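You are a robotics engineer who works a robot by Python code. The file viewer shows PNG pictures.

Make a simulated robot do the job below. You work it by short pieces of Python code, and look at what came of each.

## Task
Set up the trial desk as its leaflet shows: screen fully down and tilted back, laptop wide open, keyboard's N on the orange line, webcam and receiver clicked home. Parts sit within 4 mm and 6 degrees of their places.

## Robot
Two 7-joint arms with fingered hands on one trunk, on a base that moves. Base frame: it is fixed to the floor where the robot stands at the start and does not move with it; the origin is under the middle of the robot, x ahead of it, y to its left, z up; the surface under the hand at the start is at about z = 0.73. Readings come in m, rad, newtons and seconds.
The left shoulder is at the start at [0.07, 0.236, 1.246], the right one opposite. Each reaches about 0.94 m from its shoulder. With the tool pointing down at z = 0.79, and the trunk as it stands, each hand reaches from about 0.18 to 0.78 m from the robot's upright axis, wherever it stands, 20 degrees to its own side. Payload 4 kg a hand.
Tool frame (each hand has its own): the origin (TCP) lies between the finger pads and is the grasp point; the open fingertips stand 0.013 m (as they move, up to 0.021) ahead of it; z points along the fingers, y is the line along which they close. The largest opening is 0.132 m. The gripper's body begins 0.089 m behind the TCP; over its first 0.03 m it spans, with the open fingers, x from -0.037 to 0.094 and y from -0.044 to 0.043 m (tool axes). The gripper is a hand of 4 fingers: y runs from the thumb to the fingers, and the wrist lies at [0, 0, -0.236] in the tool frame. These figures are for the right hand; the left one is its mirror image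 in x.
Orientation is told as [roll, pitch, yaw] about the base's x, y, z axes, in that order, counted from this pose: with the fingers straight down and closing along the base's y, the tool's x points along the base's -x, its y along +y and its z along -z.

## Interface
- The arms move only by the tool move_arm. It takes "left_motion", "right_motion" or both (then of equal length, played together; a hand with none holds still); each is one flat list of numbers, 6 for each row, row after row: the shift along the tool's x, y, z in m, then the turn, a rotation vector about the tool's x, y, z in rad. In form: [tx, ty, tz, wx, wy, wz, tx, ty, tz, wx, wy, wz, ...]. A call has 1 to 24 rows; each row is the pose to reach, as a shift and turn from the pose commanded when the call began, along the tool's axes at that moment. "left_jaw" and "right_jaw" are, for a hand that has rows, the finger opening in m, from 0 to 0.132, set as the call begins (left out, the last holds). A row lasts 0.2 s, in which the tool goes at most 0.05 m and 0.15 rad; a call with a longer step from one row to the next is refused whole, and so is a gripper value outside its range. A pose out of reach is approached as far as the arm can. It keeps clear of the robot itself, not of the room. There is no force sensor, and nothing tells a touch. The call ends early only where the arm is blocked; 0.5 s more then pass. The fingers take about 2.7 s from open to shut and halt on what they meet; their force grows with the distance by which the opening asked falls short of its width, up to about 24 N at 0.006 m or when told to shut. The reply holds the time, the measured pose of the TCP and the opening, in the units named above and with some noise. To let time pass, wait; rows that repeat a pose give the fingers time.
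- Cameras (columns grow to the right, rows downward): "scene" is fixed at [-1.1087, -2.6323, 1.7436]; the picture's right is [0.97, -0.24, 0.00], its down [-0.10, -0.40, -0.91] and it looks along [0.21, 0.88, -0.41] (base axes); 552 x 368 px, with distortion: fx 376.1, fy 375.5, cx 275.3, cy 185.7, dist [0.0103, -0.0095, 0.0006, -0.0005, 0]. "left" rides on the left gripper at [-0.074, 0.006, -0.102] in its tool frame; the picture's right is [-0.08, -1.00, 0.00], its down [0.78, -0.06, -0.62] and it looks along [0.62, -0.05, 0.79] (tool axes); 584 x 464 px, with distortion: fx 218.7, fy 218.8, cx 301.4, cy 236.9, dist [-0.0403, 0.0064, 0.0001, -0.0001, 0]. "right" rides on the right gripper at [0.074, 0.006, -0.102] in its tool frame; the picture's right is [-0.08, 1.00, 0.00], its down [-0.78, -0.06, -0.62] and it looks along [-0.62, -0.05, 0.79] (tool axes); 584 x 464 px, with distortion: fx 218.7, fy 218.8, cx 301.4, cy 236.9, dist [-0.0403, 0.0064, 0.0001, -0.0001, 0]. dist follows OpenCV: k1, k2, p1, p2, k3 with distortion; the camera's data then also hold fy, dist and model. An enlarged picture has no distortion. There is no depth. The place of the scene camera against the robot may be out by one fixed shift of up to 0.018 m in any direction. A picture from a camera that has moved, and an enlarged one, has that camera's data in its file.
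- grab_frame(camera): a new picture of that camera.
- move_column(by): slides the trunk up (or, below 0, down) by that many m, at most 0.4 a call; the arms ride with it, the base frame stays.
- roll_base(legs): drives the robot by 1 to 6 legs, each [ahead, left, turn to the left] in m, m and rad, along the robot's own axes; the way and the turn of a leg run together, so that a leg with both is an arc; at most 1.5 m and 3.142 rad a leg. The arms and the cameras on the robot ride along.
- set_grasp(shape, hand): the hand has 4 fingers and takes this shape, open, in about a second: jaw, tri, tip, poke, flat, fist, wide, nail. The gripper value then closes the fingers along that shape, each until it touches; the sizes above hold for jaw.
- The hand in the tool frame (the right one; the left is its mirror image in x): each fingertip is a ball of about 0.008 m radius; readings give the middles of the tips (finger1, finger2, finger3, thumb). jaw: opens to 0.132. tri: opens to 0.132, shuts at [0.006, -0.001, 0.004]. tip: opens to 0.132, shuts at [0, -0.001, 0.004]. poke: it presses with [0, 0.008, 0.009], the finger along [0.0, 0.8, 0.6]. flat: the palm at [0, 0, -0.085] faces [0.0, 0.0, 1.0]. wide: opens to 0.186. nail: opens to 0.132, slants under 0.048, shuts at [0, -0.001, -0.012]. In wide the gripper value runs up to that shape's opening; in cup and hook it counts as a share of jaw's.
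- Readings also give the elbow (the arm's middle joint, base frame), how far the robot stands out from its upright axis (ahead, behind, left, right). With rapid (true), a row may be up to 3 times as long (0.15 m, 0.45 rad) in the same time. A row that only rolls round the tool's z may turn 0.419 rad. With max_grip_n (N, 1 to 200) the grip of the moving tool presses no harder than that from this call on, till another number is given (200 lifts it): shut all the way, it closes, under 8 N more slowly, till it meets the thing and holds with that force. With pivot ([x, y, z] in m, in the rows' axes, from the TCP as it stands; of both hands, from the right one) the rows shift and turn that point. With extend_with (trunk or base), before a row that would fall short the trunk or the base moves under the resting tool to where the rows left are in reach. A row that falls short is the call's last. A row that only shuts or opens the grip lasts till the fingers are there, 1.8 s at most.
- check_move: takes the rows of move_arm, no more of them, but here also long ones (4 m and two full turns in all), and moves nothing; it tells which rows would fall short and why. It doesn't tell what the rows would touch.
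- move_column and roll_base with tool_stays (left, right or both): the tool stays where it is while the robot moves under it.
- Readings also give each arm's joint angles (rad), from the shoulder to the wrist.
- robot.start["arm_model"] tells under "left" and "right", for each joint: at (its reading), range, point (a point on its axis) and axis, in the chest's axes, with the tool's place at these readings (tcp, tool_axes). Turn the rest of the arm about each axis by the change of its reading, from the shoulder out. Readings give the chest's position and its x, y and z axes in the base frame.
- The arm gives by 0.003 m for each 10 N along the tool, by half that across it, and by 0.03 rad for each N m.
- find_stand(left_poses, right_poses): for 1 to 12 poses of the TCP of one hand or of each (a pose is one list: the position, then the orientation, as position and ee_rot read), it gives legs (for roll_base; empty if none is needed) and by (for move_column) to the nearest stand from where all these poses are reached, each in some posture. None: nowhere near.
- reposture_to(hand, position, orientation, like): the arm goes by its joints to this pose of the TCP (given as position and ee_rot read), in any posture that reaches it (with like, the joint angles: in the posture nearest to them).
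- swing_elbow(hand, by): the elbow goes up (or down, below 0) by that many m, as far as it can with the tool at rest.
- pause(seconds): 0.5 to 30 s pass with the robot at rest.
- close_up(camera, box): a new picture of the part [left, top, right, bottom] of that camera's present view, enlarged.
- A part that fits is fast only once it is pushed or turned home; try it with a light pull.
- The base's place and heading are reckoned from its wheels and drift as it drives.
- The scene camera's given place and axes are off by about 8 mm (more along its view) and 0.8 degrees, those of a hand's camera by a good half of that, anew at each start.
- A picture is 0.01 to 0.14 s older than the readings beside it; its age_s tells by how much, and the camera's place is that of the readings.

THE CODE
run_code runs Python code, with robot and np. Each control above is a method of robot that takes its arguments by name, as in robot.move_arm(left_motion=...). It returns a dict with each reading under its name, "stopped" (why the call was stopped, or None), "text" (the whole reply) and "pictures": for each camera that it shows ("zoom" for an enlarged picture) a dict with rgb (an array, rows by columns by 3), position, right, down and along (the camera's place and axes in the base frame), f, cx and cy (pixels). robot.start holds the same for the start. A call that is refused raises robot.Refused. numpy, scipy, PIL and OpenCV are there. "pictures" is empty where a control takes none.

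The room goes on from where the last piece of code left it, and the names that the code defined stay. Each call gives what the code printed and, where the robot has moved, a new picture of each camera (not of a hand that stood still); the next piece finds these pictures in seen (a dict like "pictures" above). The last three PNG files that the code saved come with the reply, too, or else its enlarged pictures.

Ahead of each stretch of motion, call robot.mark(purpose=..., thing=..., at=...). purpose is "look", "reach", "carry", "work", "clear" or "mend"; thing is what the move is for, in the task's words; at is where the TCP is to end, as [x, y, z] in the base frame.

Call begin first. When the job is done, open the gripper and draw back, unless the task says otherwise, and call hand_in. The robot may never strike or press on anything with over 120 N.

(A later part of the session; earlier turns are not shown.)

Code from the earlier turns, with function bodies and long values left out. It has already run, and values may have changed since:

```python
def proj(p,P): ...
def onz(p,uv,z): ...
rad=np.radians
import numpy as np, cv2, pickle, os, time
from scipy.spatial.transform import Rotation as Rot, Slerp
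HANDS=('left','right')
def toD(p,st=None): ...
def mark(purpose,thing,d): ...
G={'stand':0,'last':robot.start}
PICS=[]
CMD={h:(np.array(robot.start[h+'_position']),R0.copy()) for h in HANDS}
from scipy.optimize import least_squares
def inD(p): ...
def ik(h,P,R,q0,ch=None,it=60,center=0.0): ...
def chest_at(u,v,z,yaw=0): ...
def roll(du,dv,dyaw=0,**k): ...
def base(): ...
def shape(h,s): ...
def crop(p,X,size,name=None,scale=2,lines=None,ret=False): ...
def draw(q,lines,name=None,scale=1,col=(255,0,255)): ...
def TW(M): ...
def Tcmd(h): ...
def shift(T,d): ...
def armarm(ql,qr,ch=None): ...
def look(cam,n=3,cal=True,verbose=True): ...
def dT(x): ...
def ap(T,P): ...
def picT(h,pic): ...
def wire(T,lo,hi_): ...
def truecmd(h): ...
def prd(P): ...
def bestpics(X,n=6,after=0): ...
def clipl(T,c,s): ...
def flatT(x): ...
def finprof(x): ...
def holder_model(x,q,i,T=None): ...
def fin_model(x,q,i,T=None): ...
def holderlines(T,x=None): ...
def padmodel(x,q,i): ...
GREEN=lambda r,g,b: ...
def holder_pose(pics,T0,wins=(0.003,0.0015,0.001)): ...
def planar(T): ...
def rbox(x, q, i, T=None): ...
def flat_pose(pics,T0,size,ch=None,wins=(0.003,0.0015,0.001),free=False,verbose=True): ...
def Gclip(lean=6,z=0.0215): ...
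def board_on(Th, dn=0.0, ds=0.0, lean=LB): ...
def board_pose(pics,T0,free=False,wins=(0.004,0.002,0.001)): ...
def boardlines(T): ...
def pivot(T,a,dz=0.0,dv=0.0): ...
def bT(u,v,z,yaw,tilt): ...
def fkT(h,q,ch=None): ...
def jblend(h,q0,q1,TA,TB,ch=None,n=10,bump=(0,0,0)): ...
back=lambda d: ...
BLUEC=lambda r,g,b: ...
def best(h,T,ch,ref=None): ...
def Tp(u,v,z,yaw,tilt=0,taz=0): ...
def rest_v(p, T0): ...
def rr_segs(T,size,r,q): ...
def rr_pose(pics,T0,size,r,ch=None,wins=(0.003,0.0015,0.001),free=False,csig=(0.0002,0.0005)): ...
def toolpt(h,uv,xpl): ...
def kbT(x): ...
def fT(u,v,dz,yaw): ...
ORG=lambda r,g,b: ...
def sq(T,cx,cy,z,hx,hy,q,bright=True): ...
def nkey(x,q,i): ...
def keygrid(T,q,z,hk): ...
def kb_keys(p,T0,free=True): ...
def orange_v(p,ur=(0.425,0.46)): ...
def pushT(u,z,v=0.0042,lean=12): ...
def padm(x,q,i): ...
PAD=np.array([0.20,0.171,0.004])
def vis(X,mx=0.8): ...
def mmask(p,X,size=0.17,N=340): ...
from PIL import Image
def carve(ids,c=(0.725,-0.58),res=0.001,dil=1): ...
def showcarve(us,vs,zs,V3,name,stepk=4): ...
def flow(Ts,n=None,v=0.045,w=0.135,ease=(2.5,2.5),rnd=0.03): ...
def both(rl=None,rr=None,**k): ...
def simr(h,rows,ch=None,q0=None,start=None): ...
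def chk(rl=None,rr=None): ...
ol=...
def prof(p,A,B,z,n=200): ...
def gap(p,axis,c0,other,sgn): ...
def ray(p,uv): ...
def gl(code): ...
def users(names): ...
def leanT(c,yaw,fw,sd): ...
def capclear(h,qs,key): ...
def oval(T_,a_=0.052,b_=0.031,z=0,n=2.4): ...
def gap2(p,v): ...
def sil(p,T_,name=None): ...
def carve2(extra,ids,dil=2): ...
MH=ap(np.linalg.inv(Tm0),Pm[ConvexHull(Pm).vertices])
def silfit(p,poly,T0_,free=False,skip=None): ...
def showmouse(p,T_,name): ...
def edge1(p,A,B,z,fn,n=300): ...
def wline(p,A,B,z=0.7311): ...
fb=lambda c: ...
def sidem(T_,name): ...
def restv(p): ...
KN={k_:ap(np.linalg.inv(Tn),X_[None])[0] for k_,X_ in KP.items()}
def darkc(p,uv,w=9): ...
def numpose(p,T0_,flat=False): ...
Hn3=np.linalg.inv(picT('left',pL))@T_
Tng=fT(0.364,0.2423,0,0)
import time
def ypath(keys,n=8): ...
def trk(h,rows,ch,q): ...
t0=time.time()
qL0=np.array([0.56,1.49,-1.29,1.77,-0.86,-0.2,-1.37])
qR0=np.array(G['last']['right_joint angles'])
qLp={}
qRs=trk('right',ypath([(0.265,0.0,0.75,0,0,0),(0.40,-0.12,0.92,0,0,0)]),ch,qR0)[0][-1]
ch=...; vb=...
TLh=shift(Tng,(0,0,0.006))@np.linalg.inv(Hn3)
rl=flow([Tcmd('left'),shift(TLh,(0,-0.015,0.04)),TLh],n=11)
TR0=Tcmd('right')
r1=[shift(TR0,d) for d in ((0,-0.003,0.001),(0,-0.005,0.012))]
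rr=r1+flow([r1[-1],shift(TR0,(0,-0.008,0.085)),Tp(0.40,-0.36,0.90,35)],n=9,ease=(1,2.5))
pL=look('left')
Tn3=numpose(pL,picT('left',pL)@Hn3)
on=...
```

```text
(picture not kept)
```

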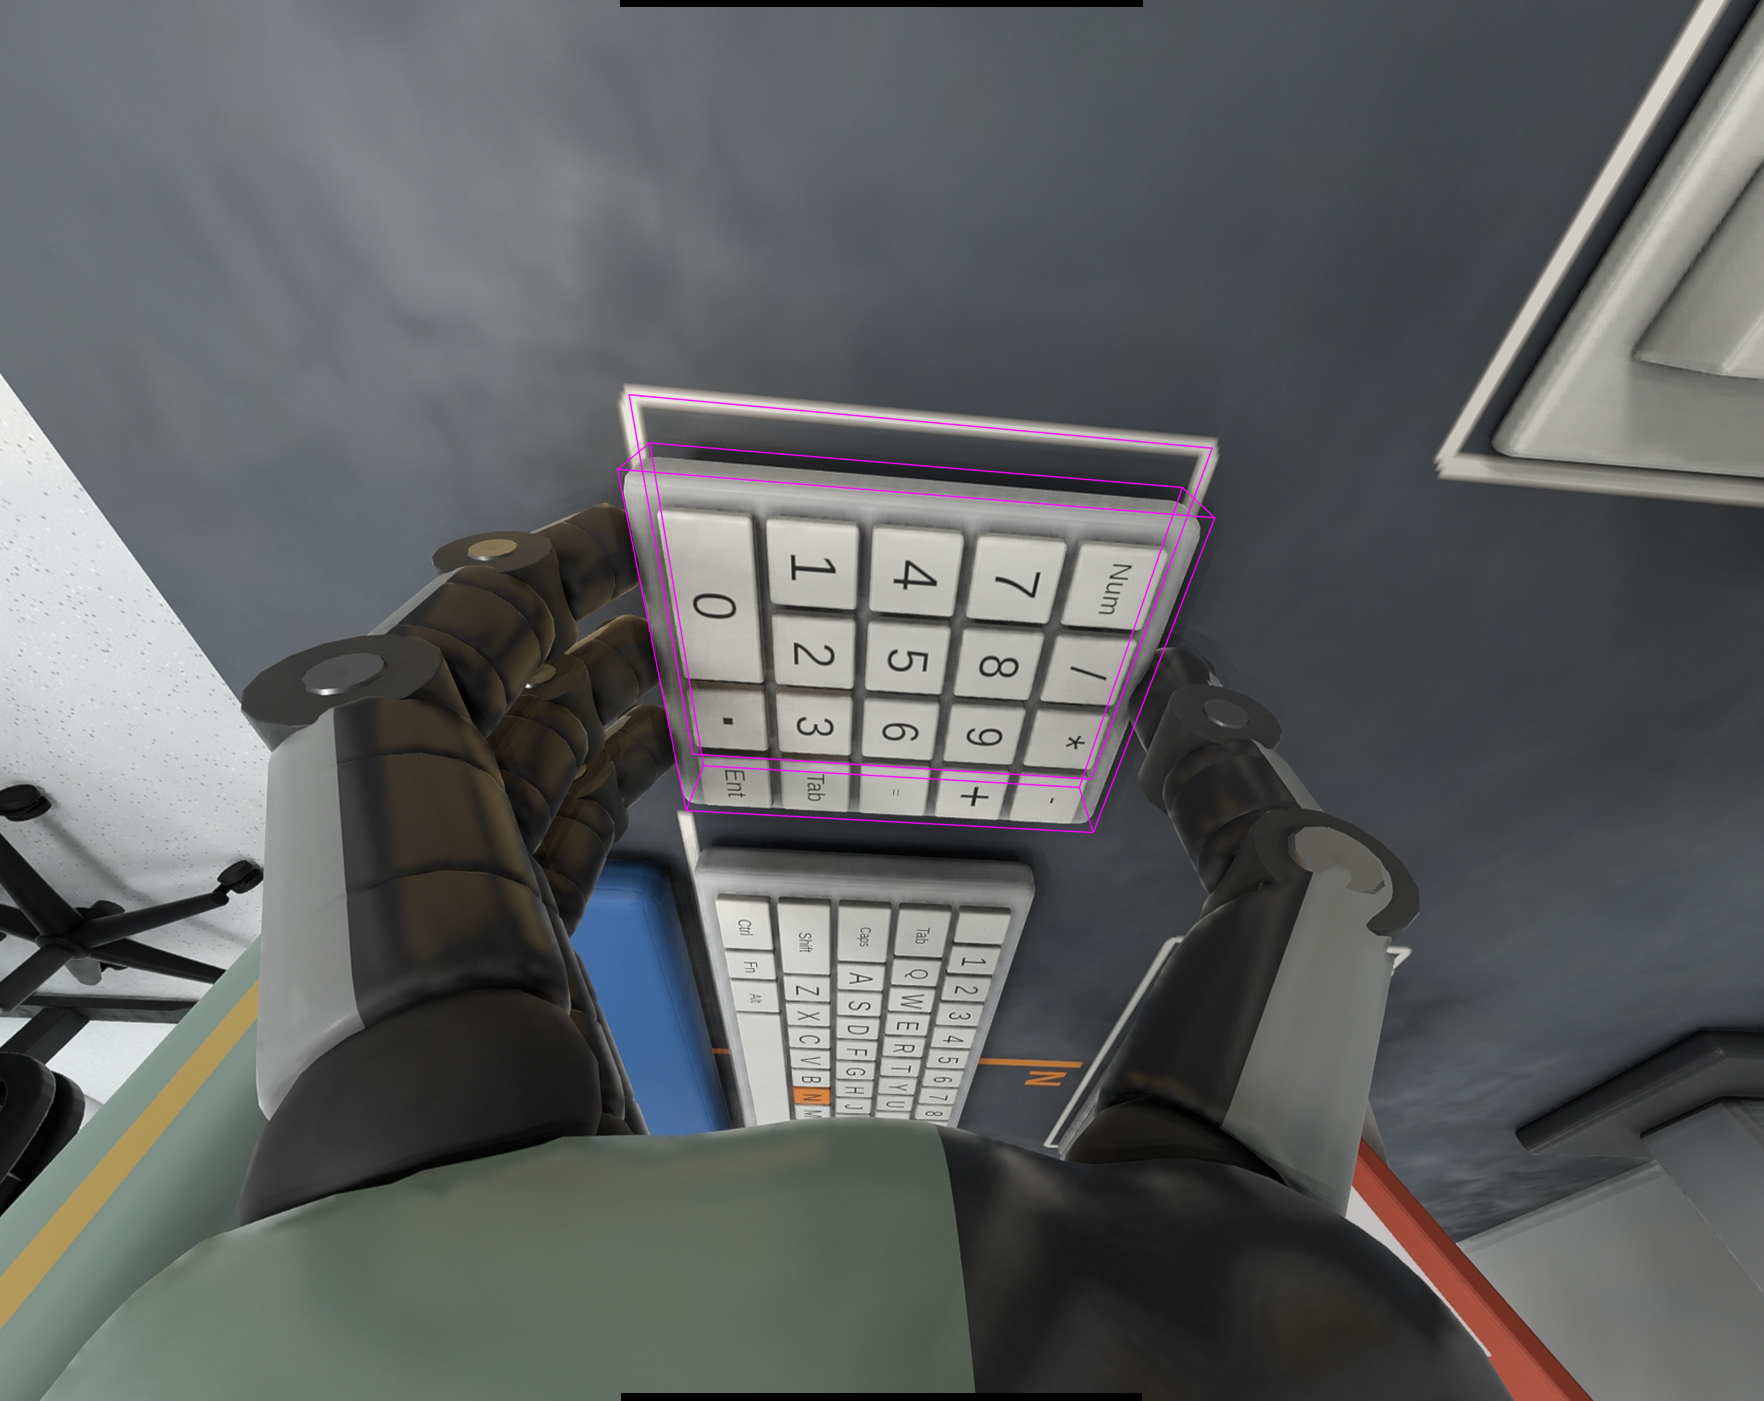

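```python
TL0=Tcmd('left'); d=np.array([0.0004,0.0018,0])
rl=[shift(TL0,d+[0,0,z]) for z in (-0.002,-0.005,-0.0068)]
r=both(rl,None); pL=look('left'); Tn3=numpose(pL,picT('left',pL)@Hn3)
# pad, mouse and short rest from the right camera's overhead view
q=inD(PICS[227]); Tpd5=flat_pose([PICS[227]],fT(0.3325,-0.2815,0.001,-1.3),PAD,GREEN)
o=dict(crop(PICS[227],(0.33,-0.28,0.74),0.30,None,1200)); im=np.ascontiguousarray(np.clip((np.asarray(o['rgb'])/255.)**0.7*255,0,255).astype(np.uint8))
Tmf=fT(0.3622,-0.2817,0.0045,-0.6)
for l in [oval(shift(Tmf,(0,0,0.004)),0.05,0.03)]+ol+wire(fT(0.2663,-0.2804,0.0045,-0.8),[-0.025,-0.056,0.009],[0.025,0.056,0.009]): cv2.polylines(im,[np.round(proj(o,np.array(l))).astype(np.int32)],False,(255,0,255),1)
cv2.polylines(im,[cv2.convexHull(proj(o,ap(Tmf,MH)).astype(np.float32)).astype(np.int32)],True,(0,255,255),1)
Image.fromarray(im).save('a.png')
```

```text
left t=580.2 desk=[0.3622 0.2422 0.7446] err_mm=[ 1.1 -1.   0.2] err_mrad=[-2.  0.  2.] grip=0.0933 j=[ 1.36  1.48 -2.17  1.78 -0.78 -0.17 -1.32] elbow=[0.17 0.3  1.26]
pic 228 left n 18 ['holdu0', 'numv1', 'orange', 'standu0'] e [ 0.4 -0.2 -0.1  0.6  0.1  0.1] stand [247.1   0.1  10.5] z 0.7311
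  numpad [0.364  0.2424 0.7307] [-0.26 -0.14  0.24] rms 0.34
  pose [ 0.3316 -0.2809  0.7313] [-0.    0.01 -1.37]
at 580 s; pictures: scene, left, z.png, a.png
```

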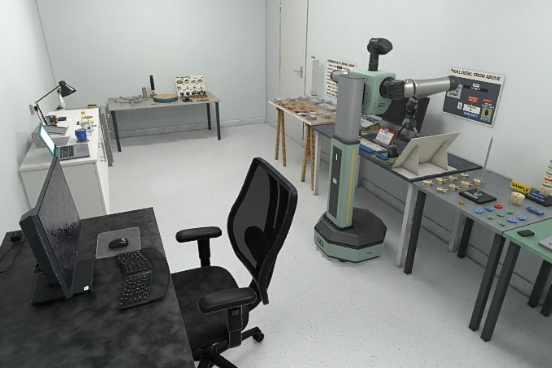

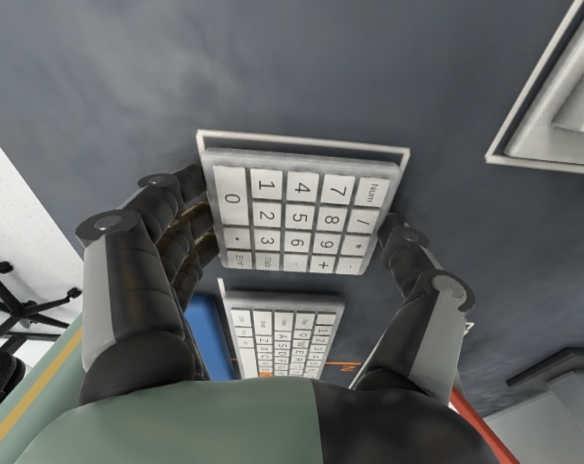

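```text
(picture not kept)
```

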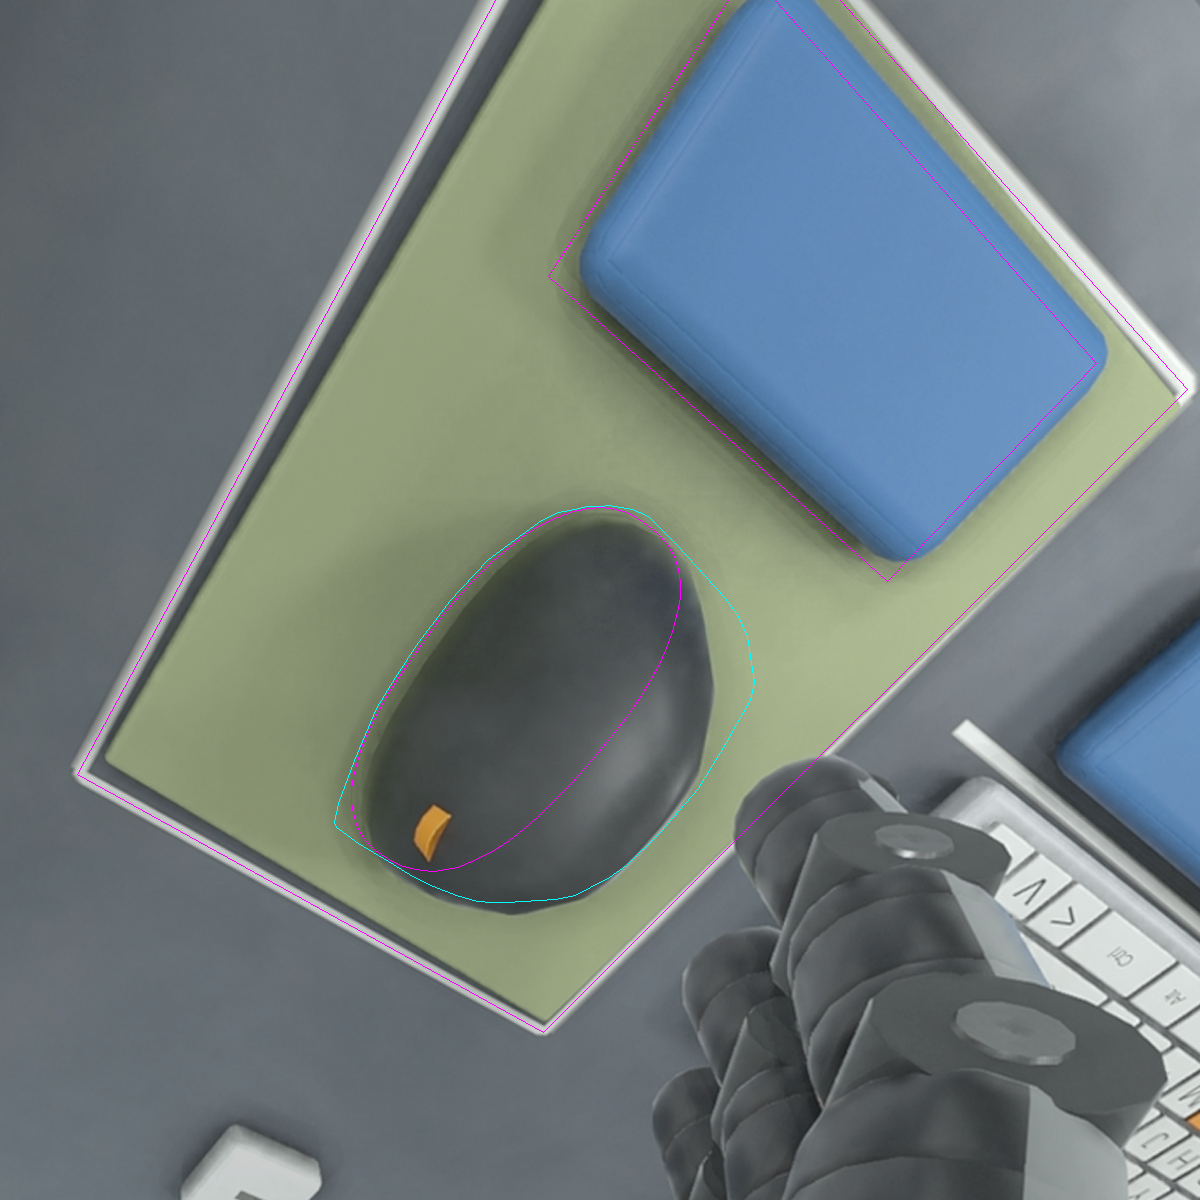

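```python
p=PICS[227]; print(np.round(inD(p)['position'],3))
for v in (-0.21,-0.28,-0.35):
    ln,w_=wline(p,[0.452,v],[0.4352,v]); e=edge1(p,[0.4362,v],[0.424,v],0.7331,fb); print('far',v,'line %.4f w %.4f edge %.4f'%(ln[0],w_,e[0]))
for i in (223,225):
  for v in (-0.21,-0.28,-0.35):
    ln,w_=wline(PICS[i],[0.215,v],[0.2335,v]); e=edge1(PICS[i],[0.226,v],[0.238,v],0.7331,lambda c:(c[:,1]-c[:,2])/(c.sum(1)+1)); print(i,'front',v,'line %.4f w %.4f edge %.4f'%(ln[0],w_,e[0]))
cam=inD(p)['position']
for v in (-0.31,-0.28,-0.25):
    a_=edge1(p,[0.228,v],[0.246,v],0.7441,fb); b_=edge1(p,[0.30,v],[0.28,v],0.7441,fb); t=lambda x:0.009*(np.hypot(x-cam[0],cam[2]-0.7441)/(cam[2]-0.7441)-1)
    ua=a_[0]+t(a_[0]); ub=b_[0]-t(b_[0]); print('rest',v,'%.4f %.4f width %.4f centre %.4f'%(ua,ub,ub-ua,(ua+ub)/2))
```

```text
[ 0.335 -0.402  1.008]
far -0.21 line 0.4386 w 0.0035 edge 0.4345
far -0.28 line 0.4386 w 0.0036 edge 0.4328
far -0.35 line 0.4385 w 0.0037 edge 0.4312
223 front -0.21 line 0.2298 w 0.0032 edge 0.2336
223 front -0.28 line 0.2298 w 0.0030 edge 0.2319
223 front -0.35 line 0.2295 w 0.0027 edge 0.2304
225 front -0.21 line 0.2298 w 0.0032 edge 0.2336
225 front -0.28 line 0.2297 w 0.0030 edge 0.2318
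225 front -0.35 line 0.2295 w 0.0027 edge 0.2303
rest -0.31 0.2381 0.2886 width 0.0505 centre 0.2634
rest -0.28 0.2385 0.2889 width 0.0504 centre 0.2637
rest -0.25 0.2389 0.2894 width 0.0504 centre 0.2642
at 580 s; pictures: none, as the robot has not moved
```

```python
TL0=Tcmd('left'); l1=[shift(TL0,(0,0,z)) for z in (0.0005,0.001,0.003)]
rl=l1+flow([l1[-1],shift(TL0,(0,0.015,0.04)),Tp(0.33,0.425,0.80,90)],ease=(1.5,2.5))
ql=simr('left',rl); print(len(rl))
mark('clear','numpad',(0.33,0.425,0.80))
r=both(rl,None,lj=0.125); pL=look('left')
Tn4=numpose(pL,Tn3,True)
draw(inD(pL),on,'a.png')
```

```text
left rows 10 worst 0.0000 margin 0.56 [ 0.46  1.62 -1.19  1.35 -0.86  0.19 -1.75] elbow [0.13 0.31 1.29]
  clearance {'laptop': (0.108, 'hand'), 'stand': (0.113, 'hand'), 'desk': (0.096, 'hand')}
10
left t=584.2 desk=[0.3294 0.4241 0.7996] err_mm=[-0.4 -1.  -0.4] err_mrad=[-4.  1. -3.] grip=0.1235 j=[ 1.36  1.63 -2.01  1.35 -0.93  0.15 -1.8 ] elbow=[0.13 0.31 1.28]
pic 229 left n 28 ['holdu0', 'kb', 'numu0', 'numv1', 'orange', 'standu0'] e [ 0.4 -0.8  0.4 -0.2 -0.8  0.2] stand [247.    0.1  10.6] z 0.7311
  numpad [0.368  0.2391 0.731 ] [-0.43 -0.24 -7.05] rms 6.23
at 584 s; pictures: scene, left, z.png, a.png
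```

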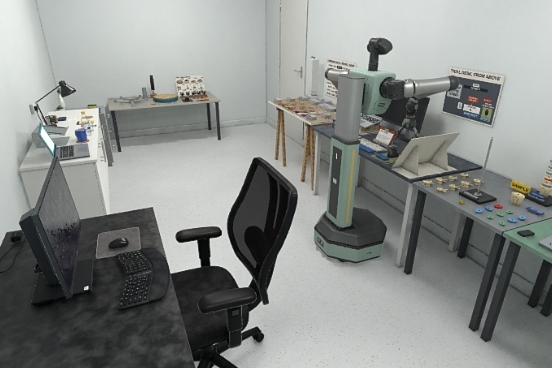

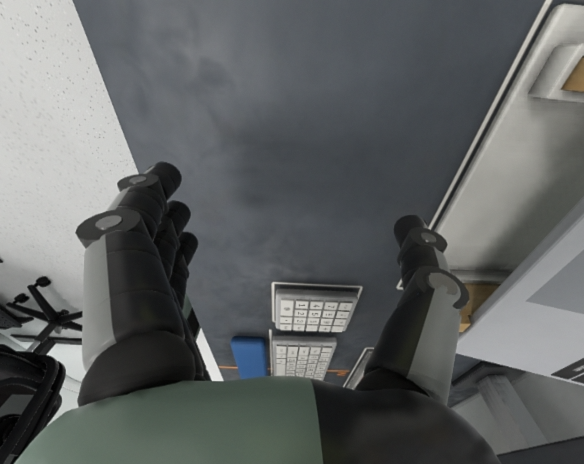

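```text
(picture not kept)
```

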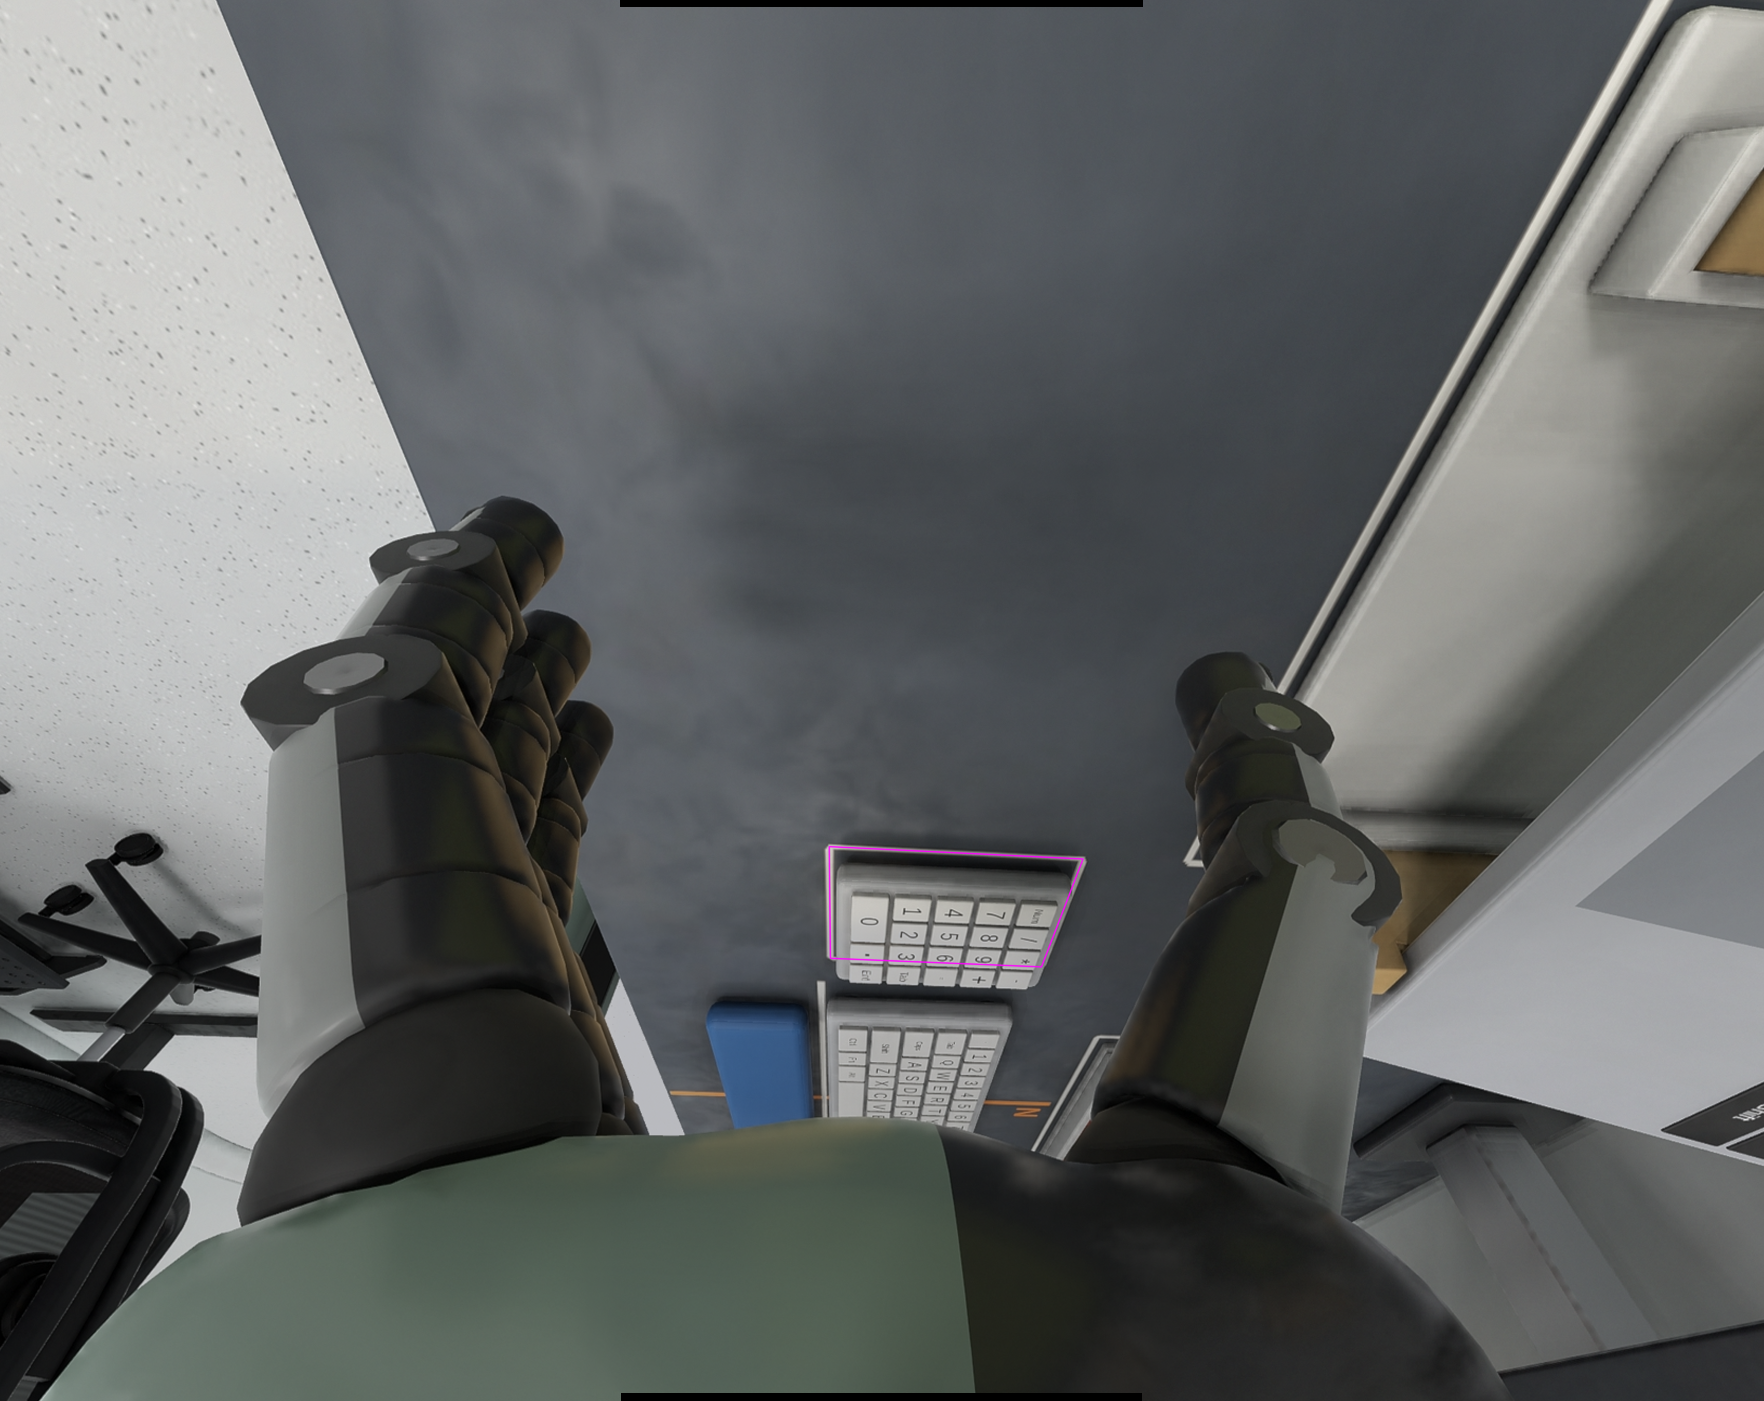

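```python
def numpose2(p,T0_):
    q_=inD(p); ks=['dot','plus','star','minus','zero']; Xs=np.array([KN[k_] for k_ in ks]); uv=proj(q_,ap(T0_,Xs)); sc_=0.11/np.linalg.norm(q_['position']-T0_[:3,3])
    ws={'dot':14,'plus':18,'star':14,'minus':11,'zero':28}
    for it in range(3): uv=np.array([darkc(p,x,max(3,int(ws[k_]*sc_))) for x,k_ in zip(uv,ks)])
    f=lambda x:(proj(q_,ap(T0_@dT(np.array([x[0],x[1],0,0,0,x[2]])),Xs))-uv).ravel()
    s=least_squares(f,np.zeros(3),x_scale=[0.001,0.001,0.01]); T_=T0_@dT(np.array([s.x[0],s.x[1],0,0,0,s.x[2]])); print('  numpad',np.round(T_[:3,3],4),np.round(np.degrees(Rot.from_matrix(T_[:3,:3]).as_euler('xyz')),2),'rms %.2f'%np.sqrt(np.mean(s.fun**2))); return T_
Tn4=numpose2(pL,fT(0.364,0.2424,0,0.2))
print(bestpics((0.33,0.80,0.75),8))
crop(PICS[154],(0.33,0.76,0.74),0.40,'a.png',900); crop(PICS[156],(0.33,0.76,0.76),0.40,'b.png',900)
```

```text
numpad [0.364  0.2425 0.7305] [0.   0.   0.04] rms 0.28
[(0.292, 156, 'left', [1454, 696]), (0.358, 60, 'left', [251, 494]), (0.542, 48, 'right', [744, 623]), (0.567, 34, 'left', [495, 592]), (0.597, 139, 'right', [487, 453]), (0.604, 52, 'right', [1221, 848]), (0.604, 54, 'right', [1221, 848]), (0.604, 56, 'right', [1221, 848])]
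at 584 s; pictures: a.png, b.png
```

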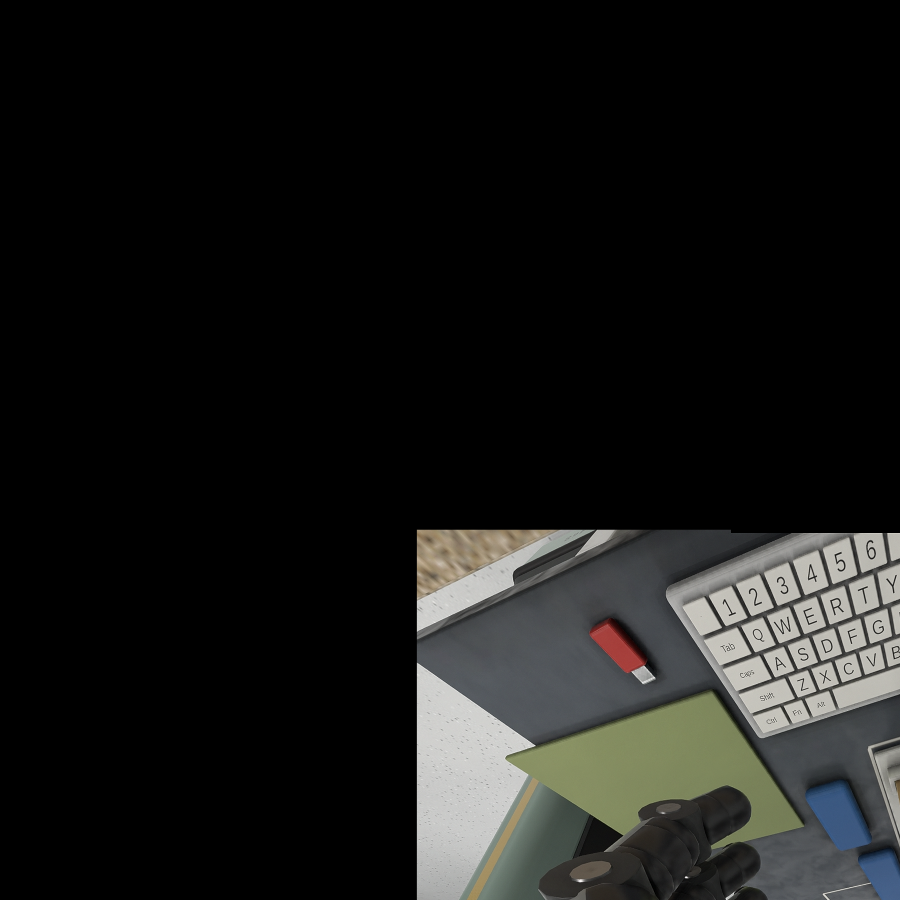

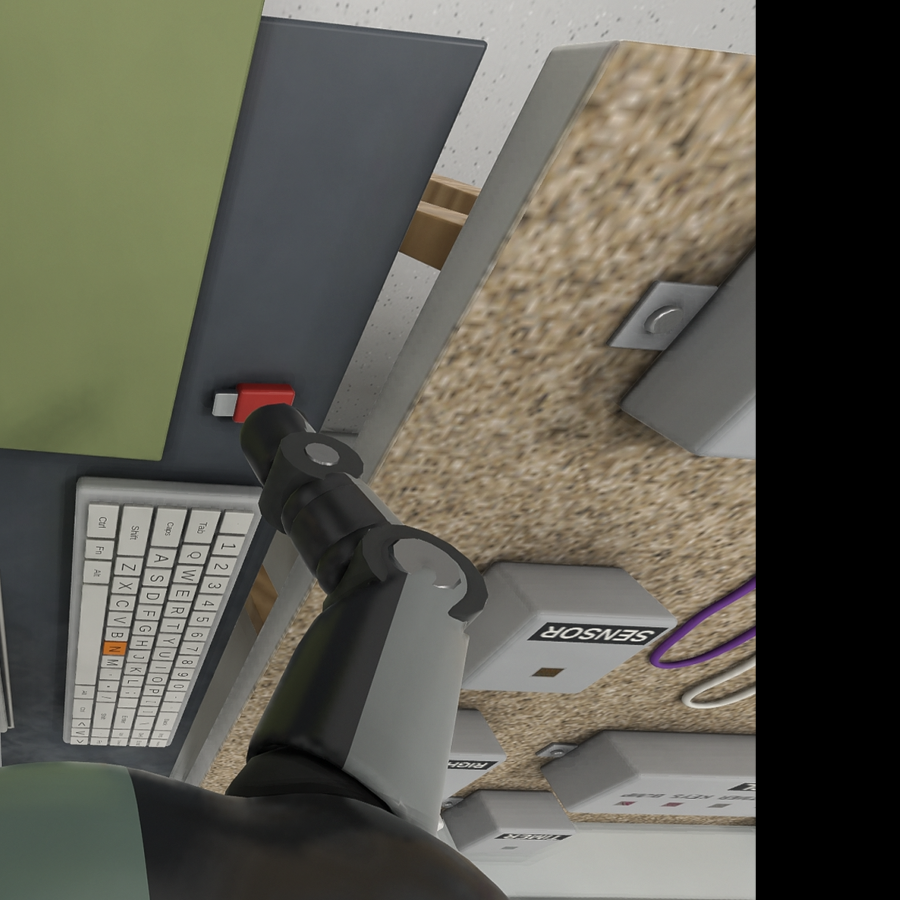

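```python
b0=base()[0]
mark('reach','receiver',(0.328,0.678,0.7305))
r=roll(0.0,-0.02-b0[1])
for h in HANDS: CMD[h]=truecmd(h)
shape('left','nail')
pL=look('left'); pR=look('right')
print(base(), r['stopped'])
for h in HANDS: print(h,np.round(Tcmd(h)[:3,3],4))
Image.fromarray(pL['rgb']).save('a.png'); Image.fromarray(pR['rgb']).resize((1176,934)).save('b.png')
```

```text
left t=586.8 desk=[0.3281 0.6812 0.7988] err_mm=[0. 0. 0.] err_mrad=[0. 0. 0.] grip=0.1235 j=[ 1.36  1.63 -2.01  1.35 -0.93  0.14 -1.8 ] elbow=[0.12 0.57 1.28]
right t=586.8 desk=[ 0.4016 -0.1019  0.8995] err_mm=[0. 0. 0.] err_mrad=[0. 0. 0.] grip=0.1310 j=[ 1.71  0.38 -2.02  2.22 -1.17 -0.13  1.17] elbow=[ 0.45 -0.36  1.32]
base [ 0.0463 -0.0166  0.    ] -0.05778184883075166
nail 0.1304 [[-0.0232, 0.1005, -0.0102], [0.0006, 0.0741, 0.0047], [0.0233, 0.0967, -0.0068], [0.0001, -0.0748, 0.0029]]
pic 230 left n 26 ['numu0', 'numu1', 'numv1', 'standu0', 'standv1'] e [-0.3 -0.2 -0.   0.  -0.   0.2] stand [252.5  -1.7  12.4] z 0.7311
pic 231 right n 41 ['holdu0', 'holdv0', 'kb', 'numu0', 'numv0', 'orange', 'padu1', 'standu0', 'standv0'] e [-0.1 -0.5  0.5 -0.1  0.7 -0.6] stand [252.3  -1.2  11.7] z 0.7311
(array([ 0.0472, -0.0183]), np.float64(-0.36037377241274415)) None
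left [0.3325 0.6781 0.8   ]
right [ 0.4013 -0.1064  0.8999]
at 588 s; pictures: scene, right, left, z.png, a.png, b.png
```

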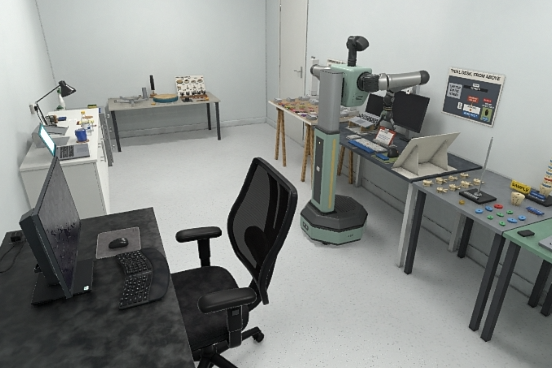

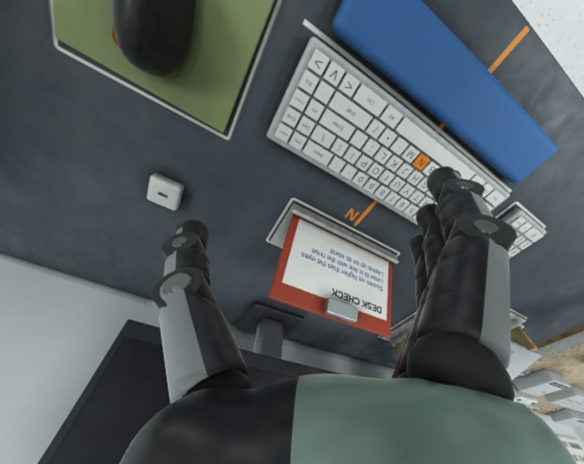

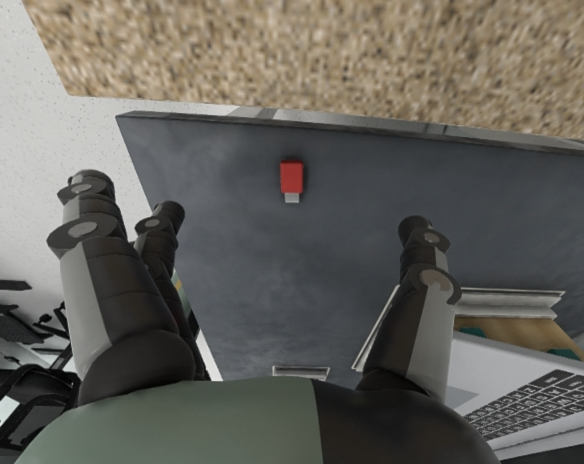

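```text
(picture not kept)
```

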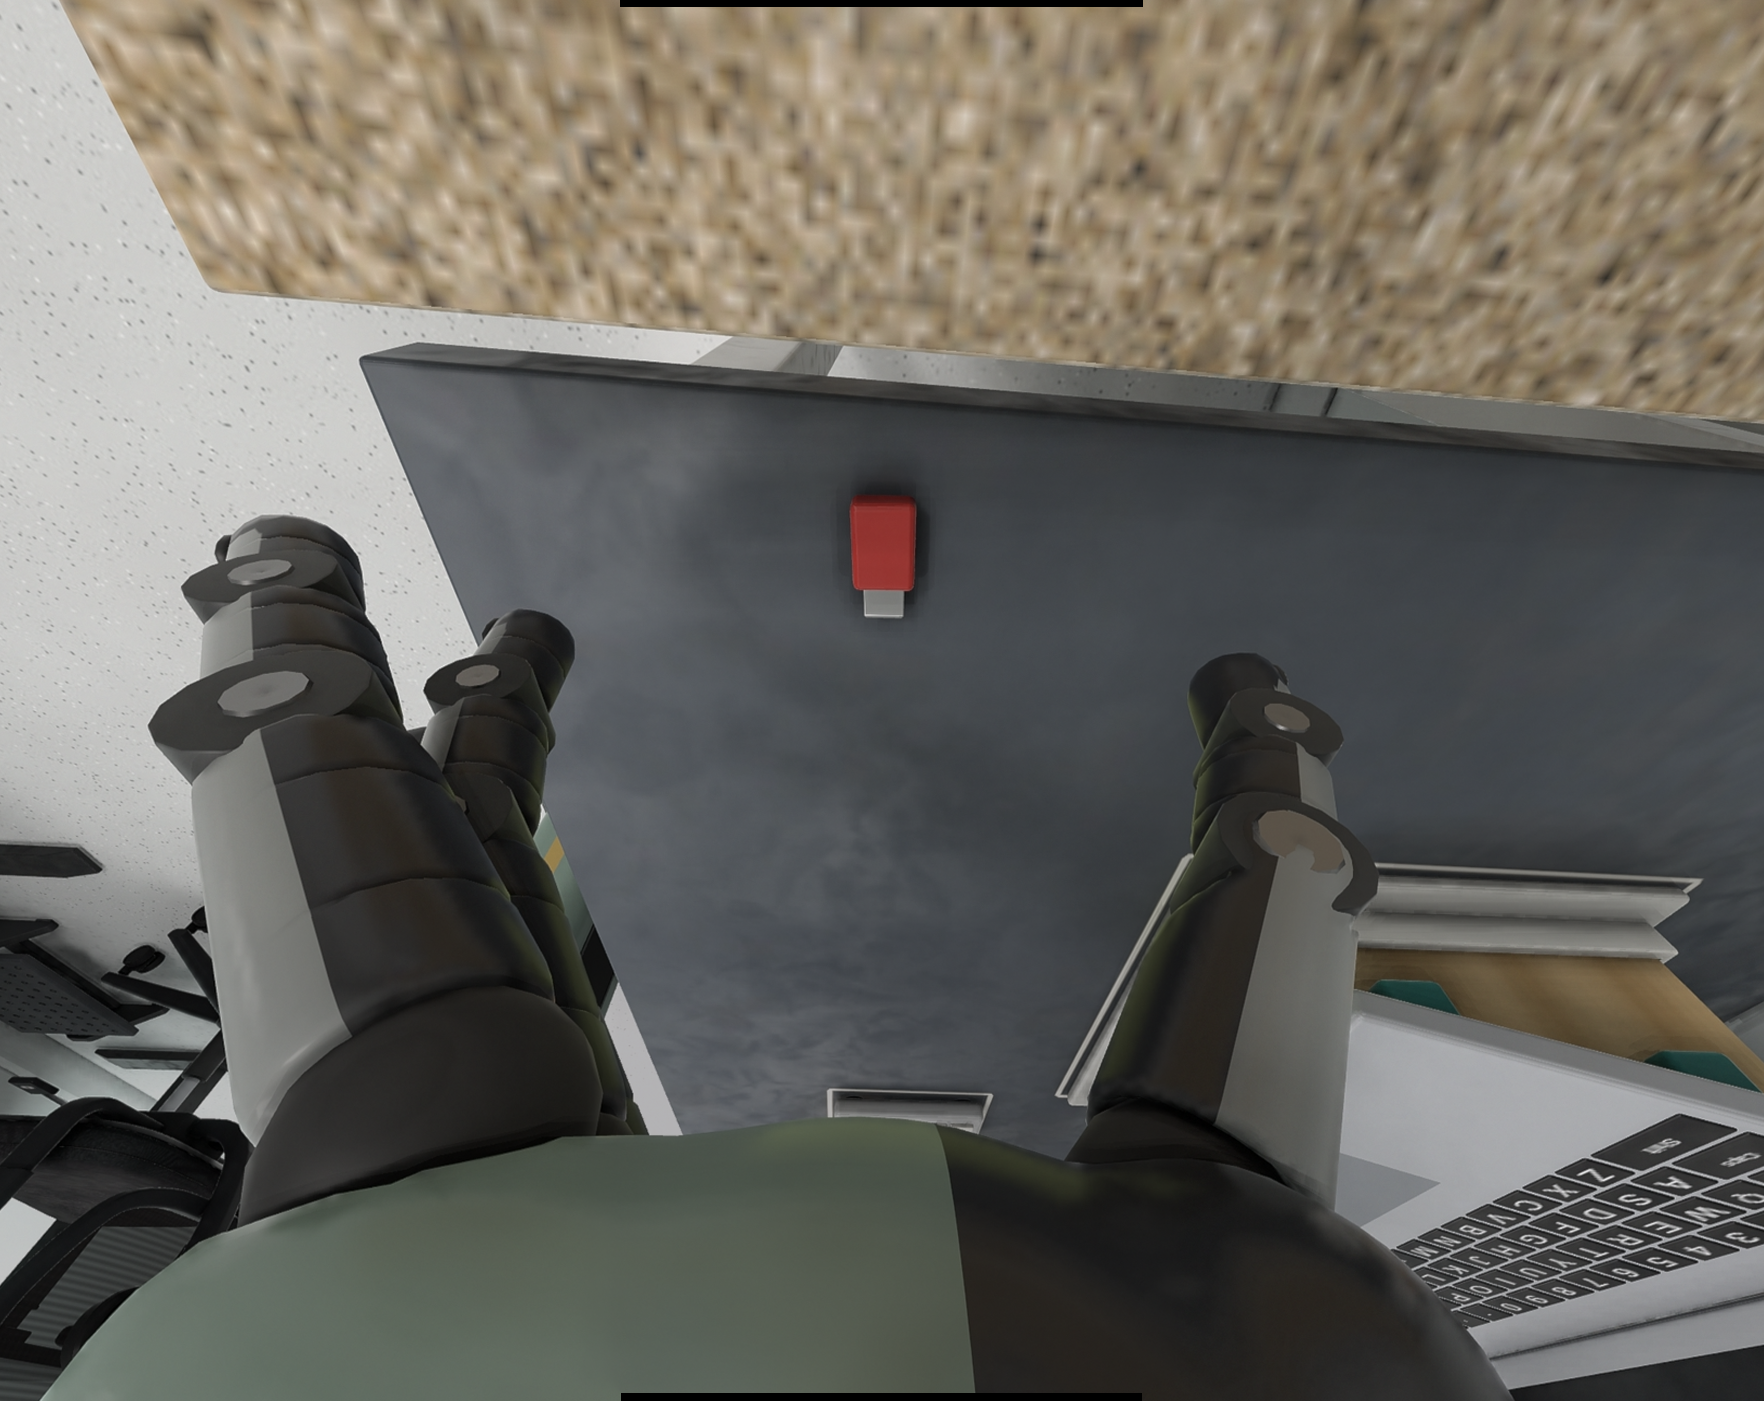

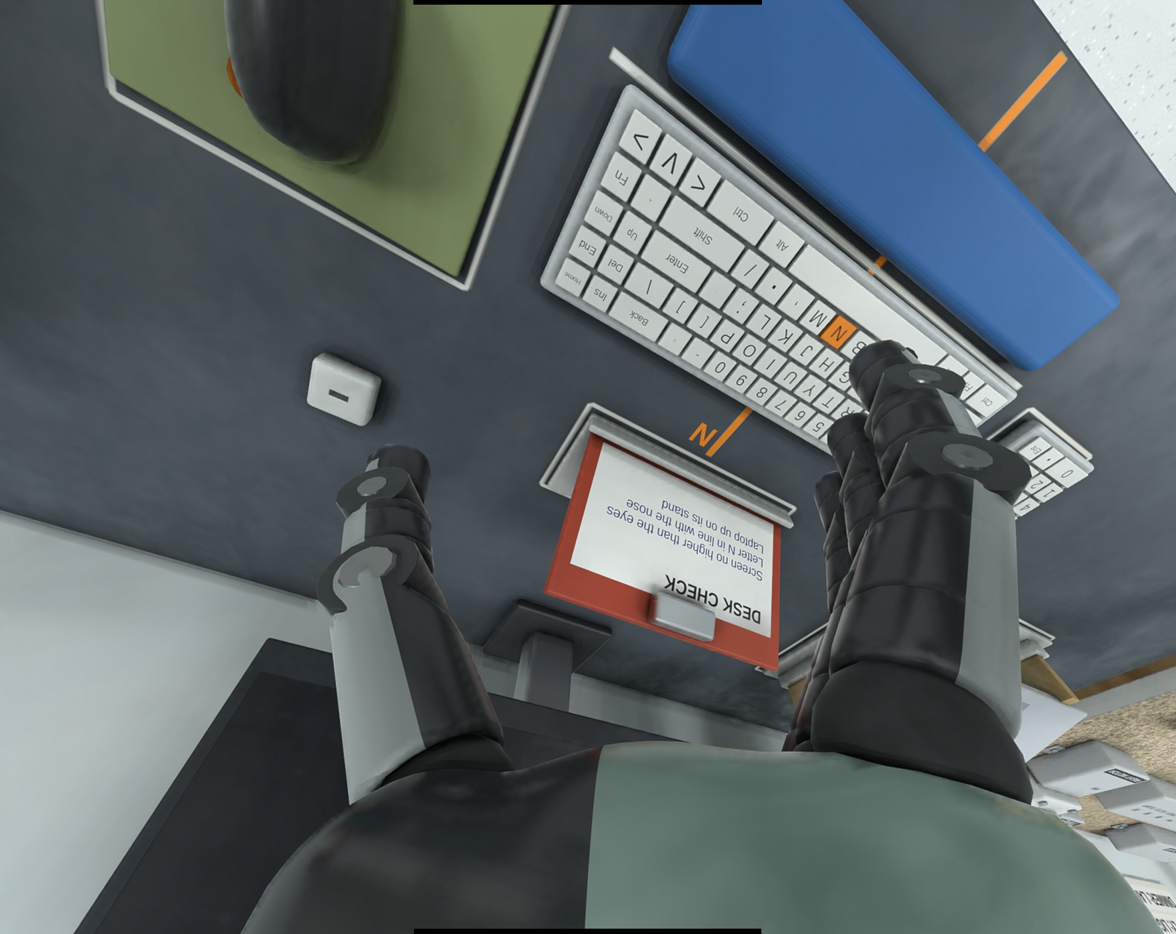

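```python
from scipy.ndimage import map_coordinates, gaussian_filter
_sp=np.random.RandomState(0).randn(160,3); _sp/=np.linalg.norm(_sp,axis=1)[:,None]; _sp=np.vstack([_sp,np.eye(3),-np.eye(3)])
RV=dict(Lb=0.0245,Wd=0.018,Th=0.0088,r=0.0015,Lp=0.011,wp=0.012,tp=0.0046)
def rbpts(lo,hi_,r_):
    lo=np.array(lo)+r_; hi_=np.array(hi_)-r_; return np.where(_sp>=0,hi_,lo)+r_*_sp
def rvparts(D_): 
    cs=np.array([[x,y,z] for x in (0,D_['Lp']) for y in (-D_['wp']/2,D_['wp']/2) for z in (-D_['tp']/2,D_['tp']/2)])
    return [(np.array([-D_['Lb'],-D_['Wd']/2,-D_['Th']/2]),np.array([0,D_['Wd']/2,D_['Th']/2]),D_['r']),(cs.min(0),cs.max(0),0.0003)]
_c8=np.array([[i,j,k] for i in (0,1) for j in (0,1) for k in (0,1)])
def support(q_,T_,part,N_):
    lo,hi_,r_=part; C=ap(T_,np.where(_c8,hi_-r_,lo+r_)); uv=proj(q_,C); d=(C-q_['position'])@q_['along']
    # radius in px along each normal, with the stretch of an off-axis view
    xy=(uv-[q_['cx'],q_['cy']])/q_['f']; k=np.sqrt(1+(xy@N_.T)**2)
    return (uv@N_.T+(r_*q_['f']/d)[:,None]*k).max(0)
def hullpts(q_,T_,part,step=4):
    h=cv2.convexHull(proj(q_,ap(T_,rbpts(*part))).astype(np.float32))[:,0].astype(float); c=h.mean(0); P_=[];N_=[]
    for a_,b_ in zip(h,np.roll(h,-1,0)):
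        L=np.linalg.norm(b_-a_)
        if L<2*step: continue
        n=np.array([(b_-a_)[1],-(b_-a_)[0]])/L; n*=np.sign(n@(a_-c))
        for t in np.arange(step*0.75,L-step*0.5,step): P_.append(a_+(b_-a_)*t/L); N_.append(n)
    return np.array(P_),np.array(N_),h
def rvobs(p,T_,D_,win,plug=True):
    q_=inD(p) if 'tcp' in p else p; im=np.asarray(q_['rgb']).astype(np.float32); parts=rvparts(D_); out=[]
    sc_=q_['f']/np.linalg.norm(T_[:3,3]-q_['position']); w=max(3,win*sc_); t=np.arange(-w-2,w+2.01,0.25); hb=None
    for k,part in enumerate(parts[:2 if plug else 1]):
        P_,N_,h=hullpts(q_,T_,part,max(3,0.0008*sc_))
        if k==0: hb=h.astype(np.float32)
        for x,n in zip(P_,N_):
            if k==1 and cv2.pointPolygonTest(hb,(float(x[0]),float(x[1])),True)>-0.001*sc_: continue
            xy=x+t[:,None]*n; c=np.stack([map_coordinates(im[...,j],[xy[:,1],xy[:,0]],order=1,mode='nearest') for j in range(3)],1)
            if k==0:
                s_=(c[:,0]-c[:,1])/(c[:,0]+c[:,1]+12); i0,o0=np.median(s_[:8]),np.median(s_[-8:])
                if i0<0.17 or o0>0.09: continue
                s_=c[:,0]-c[:,1]; g=-np.gradient(gaussian_filter(s_,3))
            else: g=np.abs(np.gradient(gaussian_filter(c.mean(1),3)))
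            j=8+np.argmax(g[8:-8])
            if g[j]*4<(2.5 if k==0 else 4): continue
            out.append((k,x+t[j]*n,n))
    return q_,out
def rvfit(ps,T0_,D_=None,dims=(),prior=None,wins=(0.002,0.001,0.0006),plug=True,show=True):
    D_=dict(D_ or RV); x=np.zeros(6+len(dims))
    def un(x):
        E=dict(D_)
        for k_,v in zip(dims,x[6:]): E[k_]=D_[k_]+v
        return T0_@dT(x[:6]),E
    for w in wins:
        O2=[rvobs(p,*un(x),w,plug) for p in ps]
        def f(x):
            T_,E=un(x); parts=rvparts(E); r_=[]
            for q_,ob in O2:
                for k in (0,1):
                    s_=[o for o in ob if o[0]==k]
                    if s_: N_=np.array([o[2] for o in s_]); r_.append(support(q_,T_,parts[k],N_)-(np.array([o[1] for o in s_])*N_).sum(1))
            r_=np.concatenate(r_); r_=np.sign(r_)*np.sqrt(2*0.6**2*np.log1p((r_/0.6)**2)/2)/0.6*0.4
            return np.r_[r_,prior(x) if prior else []]
        s=least_squares(f,x,x_scale=[0.001]*3+[0.02]*3+[0.001]*len(dims)); x=s.x
    T_,E=un(x)
    if show: print('  recv',np.round(T_[:3,3],4),np.round(np.degrees(Rot.from_matrix(T_[:3,:3]).as_euler('xyz')),1),'n',[len(o[1]) for o in O2],{k_:round(E[k_],4) for k_ in dims},'sd mm',np.round(np.sqrt(np.diag(np.linalg.pinv(s.jac.T@s.jac)))[:3]*1000,2))
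    G['rvobs']=O2; return T_,E
def rvshow(ps,T_,name,D_=None,size=0.07,N=600,extra=[],X=None):
    ims=[]
    for p in ps:
        o=crop(p,T_[:3,3] if X is None else X,size,None,N); im=np.ascontiguousarray(np.clip((np.asarray(o['rgb'])/255.)**0.65*255,0,255).astype(np.uint8))
        for part in rvparts(D_ or RV): cv2.polylines(im,[np.round(cv2.convexHull(proj(o,ap(T_,rbpts(*part))).astype(np.float32))).astype(np.int32)],True,(0,255,255),1)
        for l in extra: cv2.polylines(im,[np.round(proj(o,np.array(l))).astype(np.int32)],False,(255,0,255),1)
        ims.append(im)
    Image.fromarray(np.hstack(ims)).save(name)
q=inD(pL); a_=onz(q,(884,590),0.7393); b_=onz(q,(884,500),0.738); print(a_,b_,np.degrees(np.arctan2(*(a_-b_)[[1,0]])))
Tr0=fT(a_[0],a_[1],0.0044,np.degrees(np.arctan2(*(a_-b_)[[1,0]])))
flatp=lambda x:np.r_[x[2]/0.0003,x[3:5]/0.005]
Tr1,E=rvfit([pL],Tr0,prior=flatp); rvshow([pL,PICS[154],PICS[156]],Tr1,'a.png')
```

```text
[0.3283 0.6678 0.7393] [0.327  0.6937 0.738 ] -87.2175655353802
  recv [0.3279 0.6684 0.7348] [  0.    0.  -87.2] n [101] {} sd mm [0.15 0.08 0.28]
at 588 s; pictures: a.png
```

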